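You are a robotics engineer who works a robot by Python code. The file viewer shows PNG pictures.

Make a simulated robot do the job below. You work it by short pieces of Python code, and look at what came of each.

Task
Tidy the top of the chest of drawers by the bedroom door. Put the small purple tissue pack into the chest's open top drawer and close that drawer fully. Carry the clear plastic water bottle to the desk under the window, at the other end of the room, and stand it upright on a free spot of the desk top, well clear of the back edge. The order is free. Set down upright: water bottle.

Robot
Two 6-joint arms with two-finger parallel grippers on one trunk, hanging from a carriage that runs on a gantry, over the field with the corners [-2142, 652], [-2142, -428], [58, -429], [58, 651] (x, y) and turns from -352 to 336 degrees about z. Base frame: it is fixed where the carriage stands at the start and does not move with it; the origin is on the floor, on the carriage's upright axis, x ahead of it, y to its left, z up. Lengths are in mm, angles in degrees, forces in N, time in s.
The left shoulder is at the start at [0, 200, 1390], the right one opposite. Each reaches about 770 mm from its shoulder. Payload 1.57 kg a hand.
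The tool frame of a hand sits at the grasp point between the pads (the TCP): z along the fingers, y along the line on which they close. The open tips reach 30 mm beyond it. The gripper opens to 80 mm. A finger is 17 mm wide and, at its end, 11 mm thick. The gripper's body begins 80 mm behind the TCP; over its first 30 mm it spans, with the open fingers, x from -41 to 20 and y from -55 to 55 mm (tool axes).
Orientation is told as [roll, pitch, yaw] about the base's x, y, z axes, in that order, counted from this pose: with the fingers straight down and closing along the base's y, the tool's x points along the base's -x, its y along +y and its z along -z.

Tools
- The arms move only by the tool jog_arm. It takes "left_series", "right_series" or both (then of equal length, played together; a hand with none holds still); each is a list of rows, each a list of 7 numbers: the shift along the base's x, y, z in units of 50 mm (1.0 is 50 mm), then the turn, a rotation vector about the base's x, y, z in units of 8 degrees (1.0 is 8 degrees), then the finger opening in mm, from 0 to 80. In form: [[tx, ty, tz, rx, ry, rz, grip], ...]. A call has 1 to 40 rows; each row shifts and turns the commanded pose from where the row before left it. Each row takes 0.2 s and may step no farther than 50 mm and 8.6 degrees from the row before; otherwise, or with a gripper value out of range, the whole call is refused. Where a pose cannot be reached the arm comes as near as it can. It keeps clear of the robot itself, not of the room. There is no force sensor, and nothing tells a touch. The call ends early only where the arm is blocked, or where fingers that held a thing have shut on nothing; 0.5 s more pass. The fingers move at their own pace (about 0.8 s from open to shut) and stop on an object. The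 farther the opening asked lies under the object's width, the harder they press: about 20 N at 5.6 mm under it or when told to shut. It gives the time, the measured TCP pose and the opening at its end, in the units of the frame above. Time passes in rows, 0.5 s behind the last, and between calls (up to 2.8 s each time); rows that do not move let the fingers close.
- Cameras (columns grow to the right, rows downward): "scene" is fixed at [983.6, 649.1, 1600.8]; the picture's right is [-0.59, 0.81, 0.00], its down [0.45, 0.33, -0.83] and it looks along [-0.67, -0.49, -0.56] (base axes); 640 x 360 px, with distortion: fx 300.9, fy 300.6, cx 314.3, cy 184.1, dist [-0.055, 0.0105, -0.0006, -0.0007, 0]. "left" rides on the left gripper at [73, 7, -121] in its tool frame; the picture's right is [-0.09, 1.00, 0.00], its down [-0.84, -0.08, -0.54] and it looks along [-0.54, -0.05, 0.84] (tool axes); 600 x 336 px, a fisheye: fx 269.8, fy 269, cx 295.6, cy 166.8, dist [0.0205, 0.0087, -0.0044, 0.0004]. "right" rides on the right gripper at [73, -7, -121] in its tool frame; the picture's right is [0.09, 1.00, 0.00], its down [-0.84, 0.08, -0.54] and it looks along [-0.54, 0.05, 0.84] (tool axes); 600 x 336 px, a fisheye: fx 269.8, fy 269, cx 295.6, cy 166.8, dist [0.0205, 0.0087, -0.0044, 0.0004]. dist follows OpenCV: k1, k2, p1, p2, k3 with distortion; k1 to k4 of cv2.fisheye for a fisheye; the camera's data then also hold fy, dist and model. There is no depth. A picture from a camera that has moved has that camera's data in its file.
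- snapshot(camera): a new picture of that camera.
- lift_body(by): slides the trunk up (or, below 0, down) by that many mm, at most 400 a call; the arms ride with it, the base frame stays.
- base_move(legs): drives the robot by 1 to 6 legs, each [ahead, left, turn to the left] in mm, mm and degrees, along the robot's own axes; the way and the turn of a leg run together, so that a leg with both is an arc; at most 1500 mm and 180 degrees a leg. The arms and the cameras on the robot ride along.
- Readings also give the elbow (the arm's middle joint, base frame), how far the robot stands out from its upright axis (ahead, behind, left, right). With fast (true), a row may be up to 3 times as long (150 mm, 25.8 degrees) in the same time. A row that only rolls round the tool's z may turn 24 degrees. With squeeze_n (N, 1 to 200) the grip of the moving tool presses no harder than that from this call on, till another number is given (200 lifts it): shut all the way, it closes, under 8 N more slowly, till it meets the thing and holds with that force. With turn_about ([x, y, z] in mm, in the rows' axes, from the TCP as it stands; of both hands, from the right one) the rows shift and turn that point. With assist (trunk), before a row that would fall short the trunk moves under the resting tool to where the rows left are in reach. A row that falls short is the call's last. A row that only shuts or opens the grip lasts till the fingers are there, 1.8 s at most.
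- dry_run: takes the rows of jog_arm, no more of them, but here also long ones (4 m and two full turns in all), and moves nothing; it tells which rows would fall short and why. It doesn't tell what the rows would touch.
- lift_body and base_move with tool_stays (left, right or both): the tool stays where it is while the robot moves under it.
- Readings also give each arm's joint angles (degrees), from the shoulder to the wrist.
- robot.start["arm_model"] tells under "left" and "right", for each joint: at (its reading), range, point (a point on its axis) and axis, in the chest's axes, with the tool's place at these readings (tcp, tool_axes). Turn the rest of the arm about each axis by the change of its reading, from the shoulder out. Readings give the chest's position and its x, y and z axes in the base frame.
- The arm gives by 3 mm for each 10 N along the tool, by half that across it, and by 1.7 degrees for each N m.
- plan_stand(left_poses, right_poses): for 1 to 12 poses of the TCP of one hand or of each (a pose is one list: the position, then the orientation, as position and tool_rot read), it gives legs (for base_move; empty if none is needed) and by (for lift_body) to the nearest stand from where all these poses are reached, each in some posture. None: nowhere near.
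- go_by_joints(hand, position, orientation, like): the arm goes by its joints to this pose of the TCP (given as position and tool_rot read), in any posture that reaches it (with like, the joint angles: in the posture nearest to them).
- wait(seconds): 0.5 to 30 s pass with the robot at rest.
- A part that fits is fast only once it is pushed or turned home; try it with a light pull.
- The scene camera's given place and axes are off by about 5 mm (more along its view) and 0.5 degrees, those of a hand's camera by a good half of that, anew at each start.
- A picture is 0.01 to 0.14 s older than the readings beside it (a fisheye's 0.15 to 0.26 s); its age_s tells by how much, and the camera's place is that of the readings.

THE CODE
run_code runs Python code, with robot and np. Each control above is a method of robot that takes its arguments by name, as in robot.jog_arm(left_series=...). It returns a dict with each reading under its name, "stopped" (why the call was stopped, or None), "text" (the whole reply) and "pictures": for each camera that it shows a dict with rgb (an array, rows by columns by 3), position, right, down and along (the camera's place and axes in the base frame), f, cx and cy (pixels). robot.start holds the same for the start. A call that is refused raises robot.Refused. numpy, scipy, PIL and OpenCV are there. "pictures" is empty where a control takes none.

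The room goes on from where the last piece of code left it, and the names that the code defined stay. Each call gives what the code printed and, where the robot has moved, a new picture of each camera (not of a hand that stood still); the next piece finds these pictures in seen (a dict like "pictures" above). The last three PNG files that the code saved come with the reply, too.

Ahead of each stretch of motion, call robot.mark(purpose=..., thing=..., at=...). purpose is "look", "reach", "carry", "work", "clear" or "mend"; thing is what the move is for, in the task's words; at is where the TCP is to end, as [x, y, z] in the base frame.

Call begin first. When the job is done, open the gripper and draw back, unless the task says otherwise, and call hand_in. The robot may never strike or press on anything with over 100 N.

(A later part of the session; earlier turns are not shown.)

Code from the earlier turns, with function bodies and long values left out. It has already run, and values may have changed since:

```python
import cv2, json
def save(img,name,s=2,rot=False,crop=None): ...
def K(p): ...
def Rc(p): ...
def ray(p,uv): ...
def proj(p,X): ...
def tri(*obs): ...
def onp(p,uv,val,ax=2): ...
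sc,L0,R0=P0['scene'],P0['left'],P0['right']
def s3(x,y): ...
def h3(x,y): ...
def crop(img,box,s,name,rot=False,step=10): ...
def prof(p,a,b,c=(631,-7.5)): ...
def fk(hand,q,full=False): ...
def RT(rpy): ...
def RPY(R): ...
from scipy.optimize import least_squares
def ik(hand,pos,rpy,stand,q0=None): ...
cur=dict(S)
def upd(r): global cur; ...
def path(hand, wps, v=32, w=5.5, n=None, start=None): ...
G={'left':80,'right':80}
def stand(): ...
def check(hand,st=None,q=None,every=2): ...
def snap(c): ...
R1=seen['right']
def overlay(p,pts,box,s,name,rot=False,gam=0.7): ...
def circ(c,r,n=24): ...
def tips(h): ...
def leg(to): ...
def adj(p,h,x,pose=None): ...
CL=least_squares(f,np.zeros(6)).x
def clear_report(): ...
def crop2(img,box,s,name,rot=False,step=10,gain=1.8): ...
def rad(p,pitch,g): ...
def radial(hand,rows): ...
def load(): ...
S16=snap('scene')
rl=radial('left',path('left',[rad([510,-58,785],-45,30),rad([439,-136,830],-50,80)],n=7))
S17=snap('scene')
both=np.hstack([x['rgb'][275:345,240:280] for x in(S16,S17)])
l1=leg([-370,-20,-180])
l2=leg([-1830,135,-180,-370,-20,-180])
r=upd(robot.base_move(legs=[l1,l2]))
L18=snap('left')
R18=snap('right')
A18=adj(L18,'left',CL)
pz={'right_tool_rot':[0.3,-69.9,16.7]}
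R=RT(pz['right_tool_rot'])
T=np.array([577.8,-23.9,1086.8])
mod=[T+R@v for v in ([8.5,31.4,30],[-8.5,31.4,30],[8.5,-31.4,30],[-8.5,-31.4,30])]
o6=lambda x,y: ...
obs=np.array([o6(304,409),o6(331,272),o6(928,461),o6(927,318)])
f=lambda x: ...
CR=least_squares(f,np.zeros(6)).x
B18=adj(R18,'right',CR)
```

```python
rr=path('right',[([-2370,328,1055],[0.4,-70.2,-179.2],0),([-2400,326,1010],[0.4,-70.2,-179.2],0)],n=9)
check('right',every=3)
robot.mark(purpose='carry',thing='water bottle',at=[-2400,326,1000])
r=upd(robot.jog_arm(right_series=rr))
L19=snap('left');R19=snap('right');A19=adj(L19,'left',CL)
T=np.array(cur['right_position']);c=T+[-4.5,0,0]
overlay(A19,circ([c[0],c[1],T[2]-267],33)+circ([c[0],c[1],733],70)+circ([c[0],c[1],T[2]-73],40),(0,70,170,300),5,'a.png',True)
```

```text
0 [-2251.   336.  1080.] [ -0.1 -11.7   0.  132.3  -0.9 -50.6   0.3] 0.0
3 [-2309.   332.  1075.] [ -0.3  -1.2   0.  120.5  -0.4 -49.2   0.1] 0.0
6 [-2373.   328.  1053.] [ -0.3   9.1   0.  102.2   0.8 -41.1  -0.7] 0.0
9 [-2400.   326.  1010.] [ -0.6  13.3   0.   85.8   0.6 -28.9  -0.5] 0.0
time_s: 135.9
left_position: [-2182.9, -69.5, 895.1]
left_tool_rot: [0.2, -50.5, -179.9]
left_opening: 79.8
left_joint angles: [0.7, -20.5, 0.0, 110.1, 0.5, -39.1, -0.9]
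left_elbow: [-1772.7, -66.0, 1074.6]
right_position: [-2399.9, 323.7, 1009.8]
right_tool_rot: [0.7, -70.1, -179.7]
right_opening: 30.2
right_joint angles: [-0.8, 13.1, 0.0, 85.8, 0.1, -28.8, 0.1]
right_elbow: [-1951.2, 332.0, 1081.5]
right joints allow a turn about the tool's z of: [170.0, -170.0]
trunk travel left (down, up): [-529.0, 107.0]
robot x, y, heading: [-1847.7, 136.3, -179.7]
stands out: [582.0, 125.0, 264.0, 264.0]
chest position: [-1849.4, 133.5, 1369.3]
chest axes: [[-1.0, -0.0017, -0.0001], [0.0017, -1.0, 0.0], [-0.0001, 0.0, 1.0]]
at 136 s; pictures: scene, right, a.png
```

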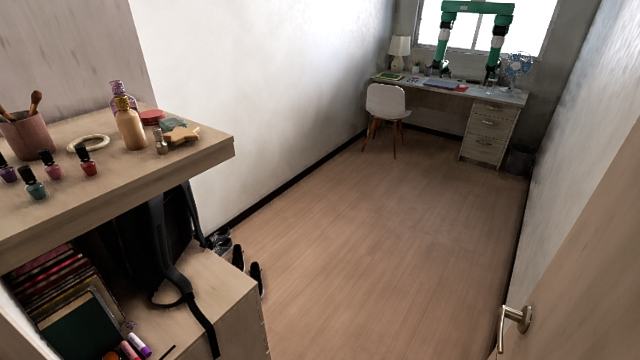

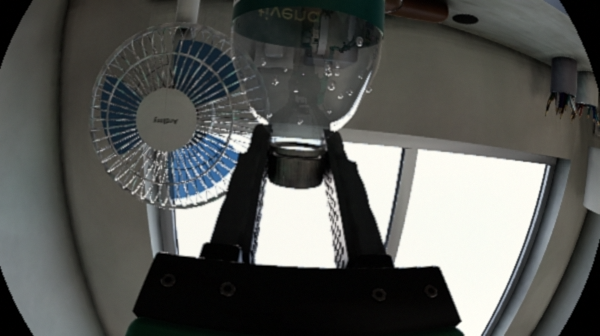

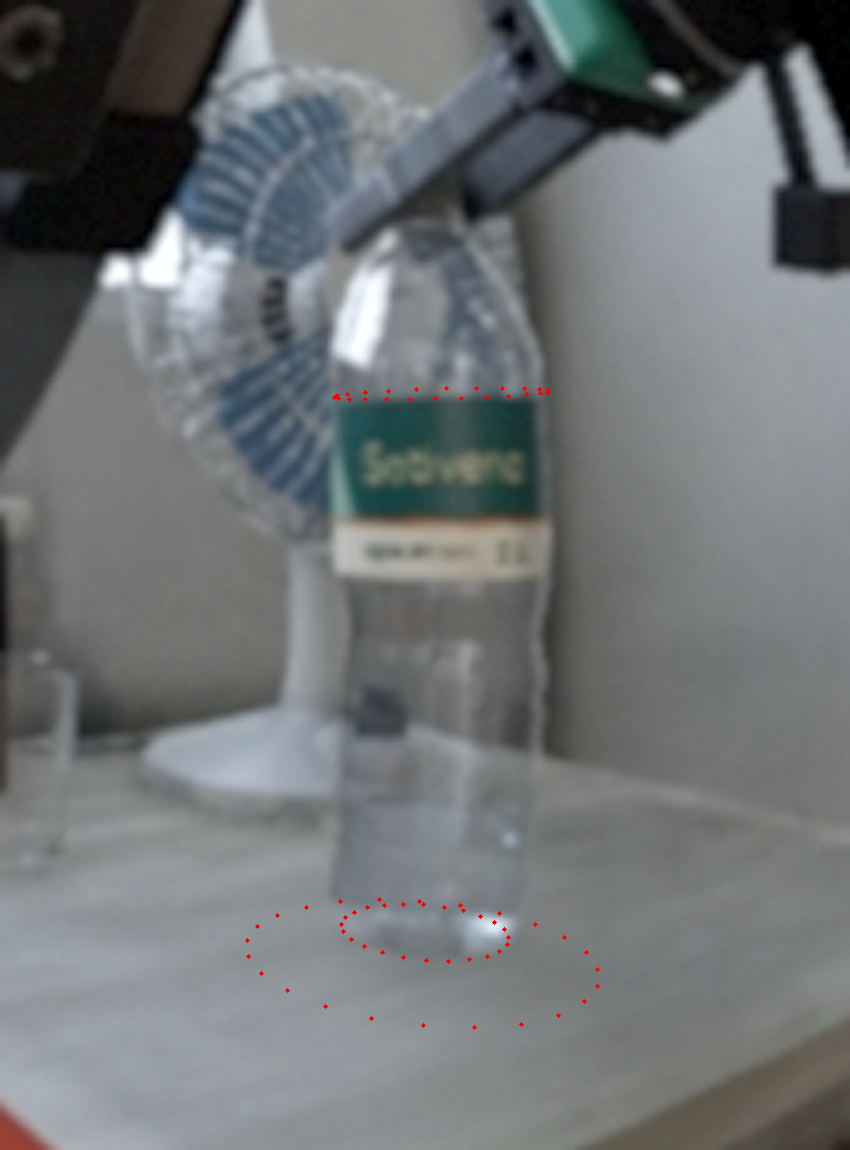

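```python
B19=adj(R19,'right',CR)
print('grommet',tri((A19,(293,132)),(B19,(465.5,19)),(B18,(440,13.3))))
def rload(): print('t',cur['time_s'],'tcp',cur['right_position'],cur['right_tool_rot'],cur['right_joint angles'],'left',cur['left_position'],'tilt',cur['chest axes'][2],cur['chest position'],cur['stopped'])
def shift(a,b,box):
    g=lambda p:cv2.cvtColor(p['rgb'],cv2.COLOR_RGB2GRAY).astype(np.float32)[box[1]:box[3],box[0]:box[2]]
    w=np.eye(2,3,dtype=np.float32);cv2.findTransformECC(g(a),g(b),w,cv2.MOTION_TRANSLATION,(3,100,1e-5));return w[:,2].round(2)
rload()
r=robot.jog_arm(right_series=[[0,0,-d/50,0,0,0,0] for d in (3,3,2,2)]);cur.update(r);rload()
L20=snap('left');R20=snap('right')
print('label',shift(L19,L20,(62,180,102,226)),'in hand',shift(R19,R20,(270,150,325,195)),shift(R19,R20,(240,0,380,40)))
both=np.hstack([x['rgb'][70:290,40:130][::-1,::-1] for x in(L19,L20)]);save((255*(both/255.)**.7).astype(np.uint8),'a.png',5)
```

```text
grommet (array([-2759.4,   -38.9,   737. ]), [2.3, 1.4, 3.1])
t 135.9 tcp [-2399.9, 323.7, 1009.8] [0.7, -70.1, -179.7] [-0.8, 13.1, 0.0, 85.8, 0.1, -28.8, 0.1] left [-2182.9, -69.5, 895.1] tilt [-0.0001, 0.0, 1.0] [-1849.4, 133.5, 1369.3] None
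t 136.9 tcp [-2398.8, 324.6, 1006.0] [0.7, -70.3, -179.8] [-0.7, 13.1, 0.0, 84.6, 0.3, -27.5, -0.1] left [-2183.4, -69.2, 895.1] tilt [0.0002, -0.0001, 1.0] [-1849.6, 133.6, 1369.5] None
label [ 0.16 -3.39] in hand [-0.01 -0.11] [ 0.11 -0.13]
at 137 s; pictures: scene, right, a.png
```

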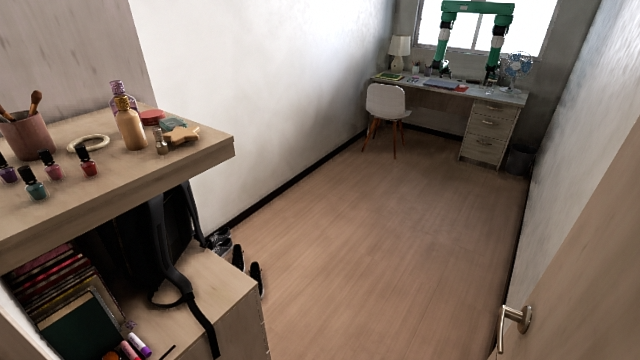

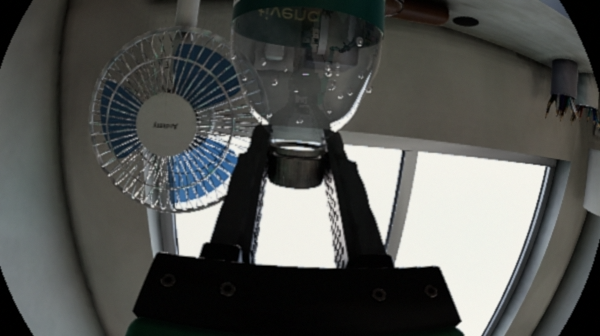

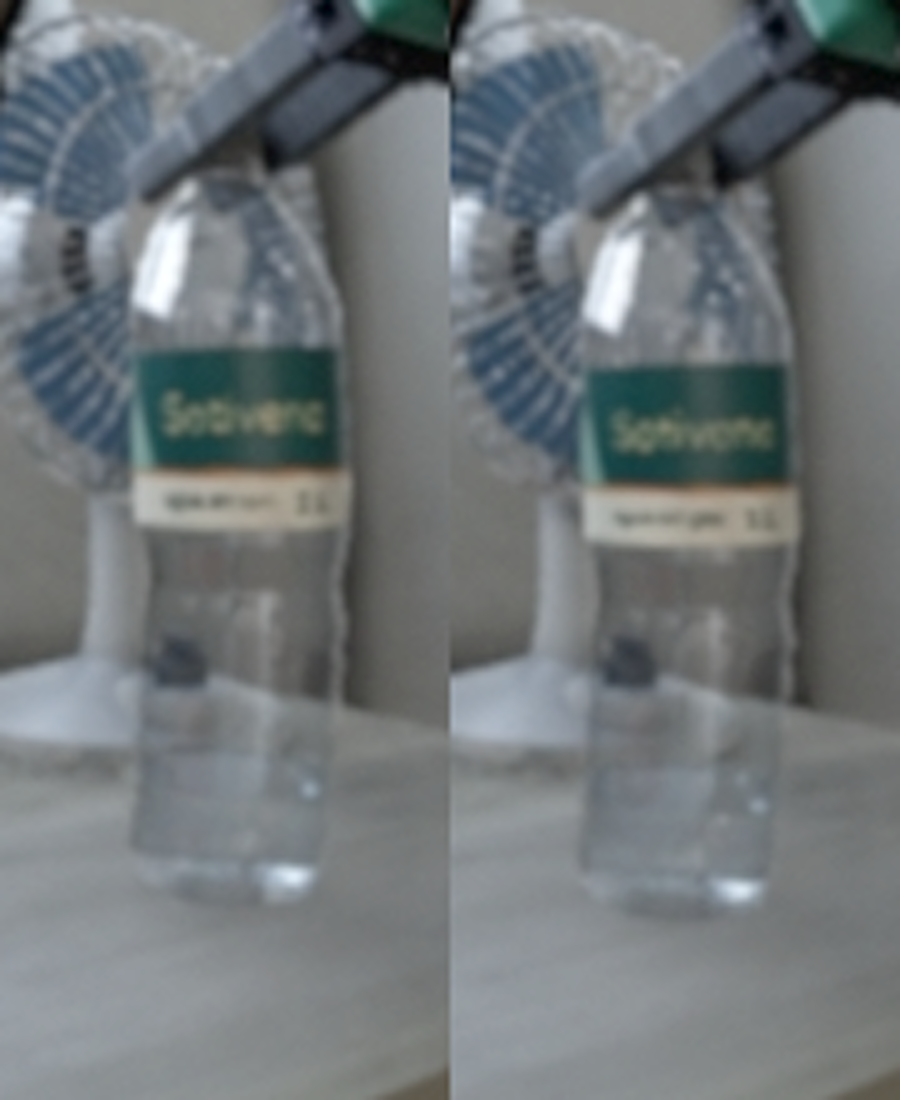

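```python
L20b=snap('left');print('settle',shift(L20,L20b,(62,177,102,223)))
r=robot.jog_arm(right_series=[[0,0,-2/50,0,0,0,0]]);cur.update(r);rload()
L21=snap('left');R21=snap('right')
print('label',shift(L20b,L21,(62,177,102,223)),'background',shift(L20b,L21,(145,40,240,120)),'in hand',shift(R20,R21,(270,150,325,195)))
```

```text
settle [-0.02  0.  ]
t 137.4 tcp [-2400.4, 325.4, 1004.8] [1.0, -70.6, 179.9] [-0.6, 13.1, 0.0, 84.3, 0.5, -26.8, -0.2] left [-2183.7, -69.2, 895.2] tilt [0.0005, -0.0002, 1.0] [-1849.8, 133.6, 1369.5] None
label [-0.33  0.05] background [-0.02  0.  ] in hand [-0.07  0.14]
at 137 s; pictures: scene
```

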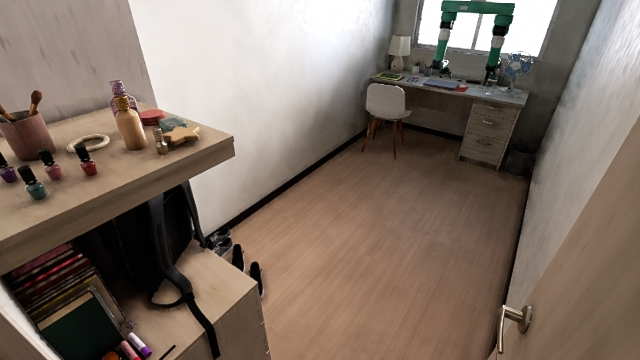

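```python
robot.mark(purpose='clear',thing='water bottle',at=[-2260,330,1060])
rr=[[0,0,4/50,0,0,0,0],[0,0,0,0,0,0,80]]
rr+=path('right',[([-2260,330,1060],[0.7,-70.2,-179.8],80)],n=7,start=([-2400,325,1002],[0.7,-70.2,-179.8],80))
r=upd(robot.jog_arm(right_series=rr));G['right']=80
L22=snap('left');R22=snap('right');S22=snap('scene');A22=adj(L22,'left',CL);B22=adj(R22,'right',CR)
c=[-2404.5,324.5]
pts=circ(c+[738],33)+circ(c+[932],40)+circ(c+[1014],15)
overlay(A22,pts,(0,70,170,300),4,'a.png',True);overlay(B22,pts,(200,0,400,130),5,'b.png',True)
save(np.vstack([sc['rgb'],S22['rgb']]),'c.png',2)
```

```text
time_s: 140.4
left_position: [-2183.2, -69.4, 895.3]
left_tool_rot: [0.2, -50.5, -179.9]
left_opening: 79.8
left_joint angles: [0.8, -20.5, 0.0, 110.1, 0.5, -39.1, -0.9]
left_elbow: [-1772.7, -66.0, 1074.6]
right_position: [-2259.9, 328.5, 1060.7]
right_tool_rot: [0.3, -70.1, -179.1]
right_opening: 80.0
right_joint angles: [0.4, -11.6, 0.0, 126.9, 2.0, -45.2, -1.8]
right_elbow: [-1819.7, 331.3, 1067.7]
right joints allow a turn about the tool's z of: [170.0, -170.0]
trunk travel left (down, up): [-529.0, 107.0]
robot x, y, heading: [-1847.7, 136.3, -179.7]
stands out: [442.0, 125.0, 264.0, 263.0]
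chest position: [-1849.5, 133.5, 1369.3]
chest axes: [[-1.0, -0.0017, 0.0], [0.0017, -1.0, 0.0], [0.0, 0.0, 1.0]]
at 140 s; pictures: scene, right, a.png, b.png, c.png
```

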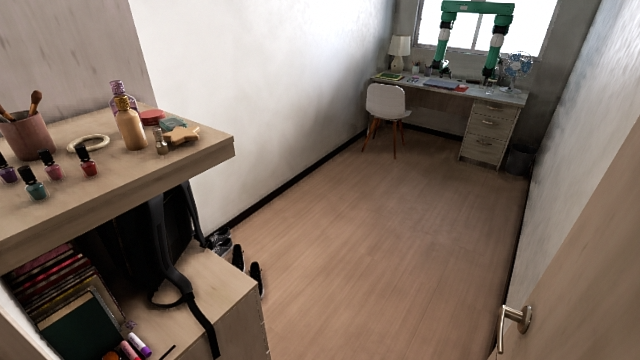

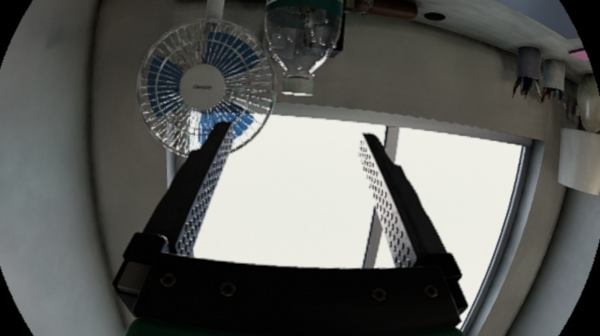

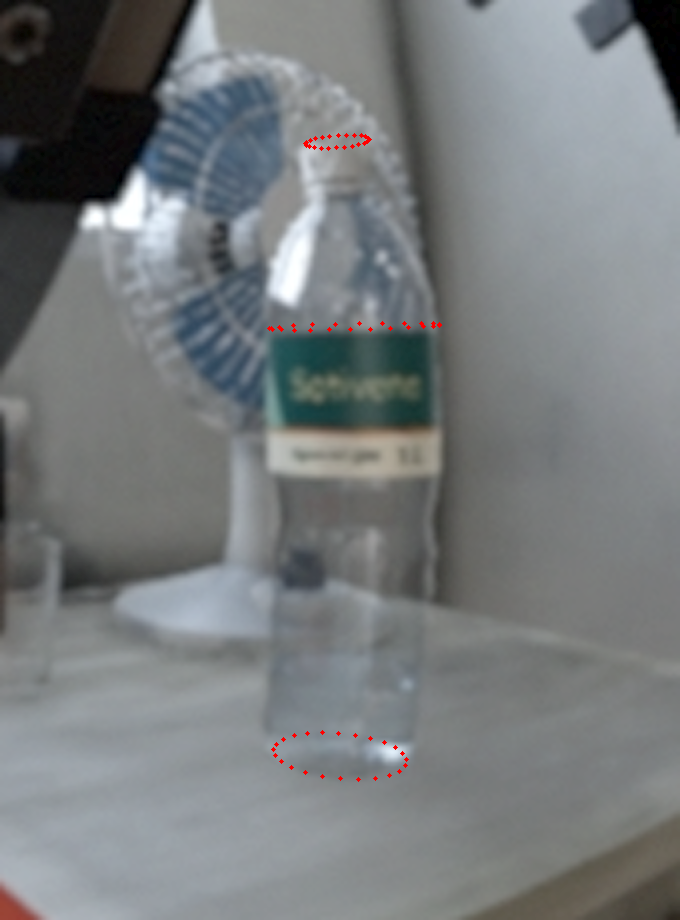

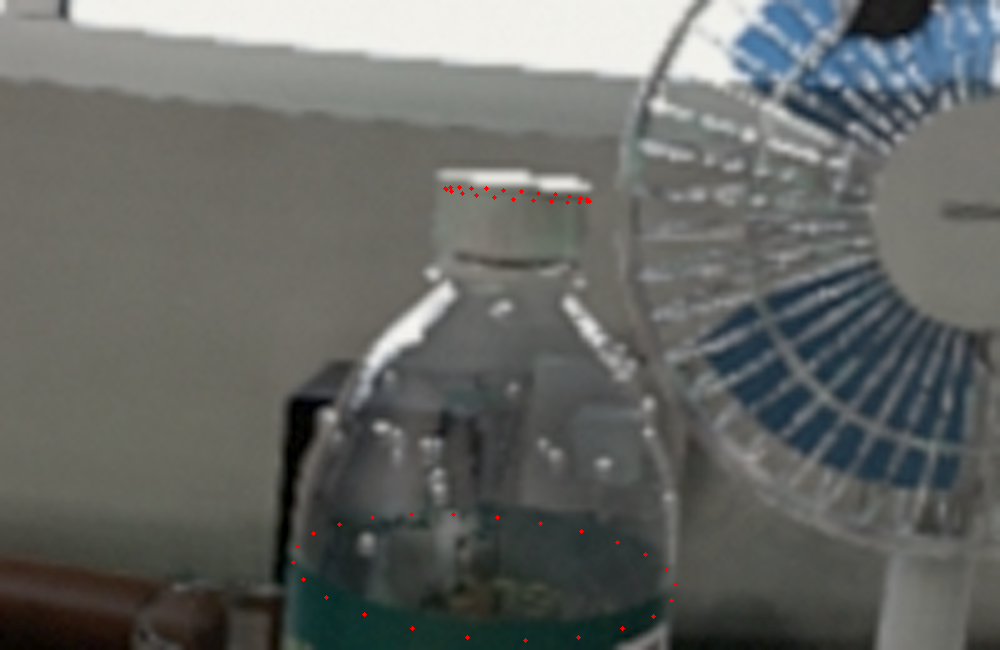

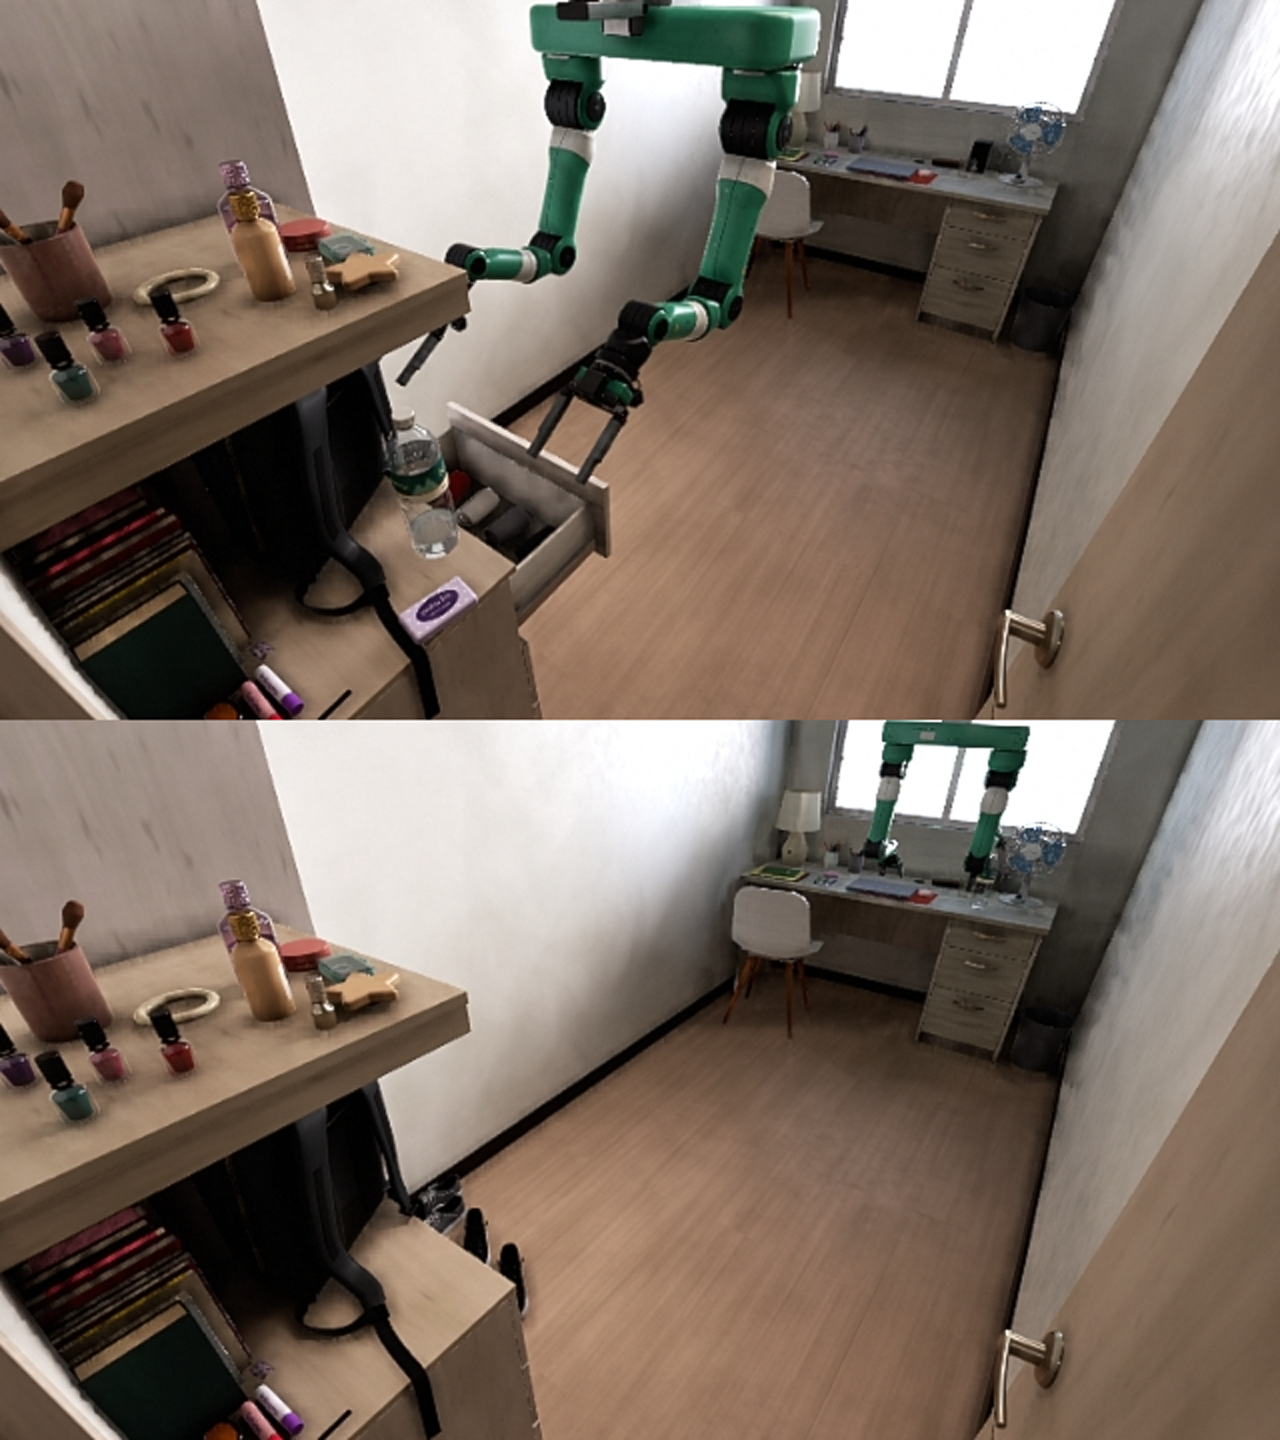

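Request:
hand_in()

```text
Handed in.
```

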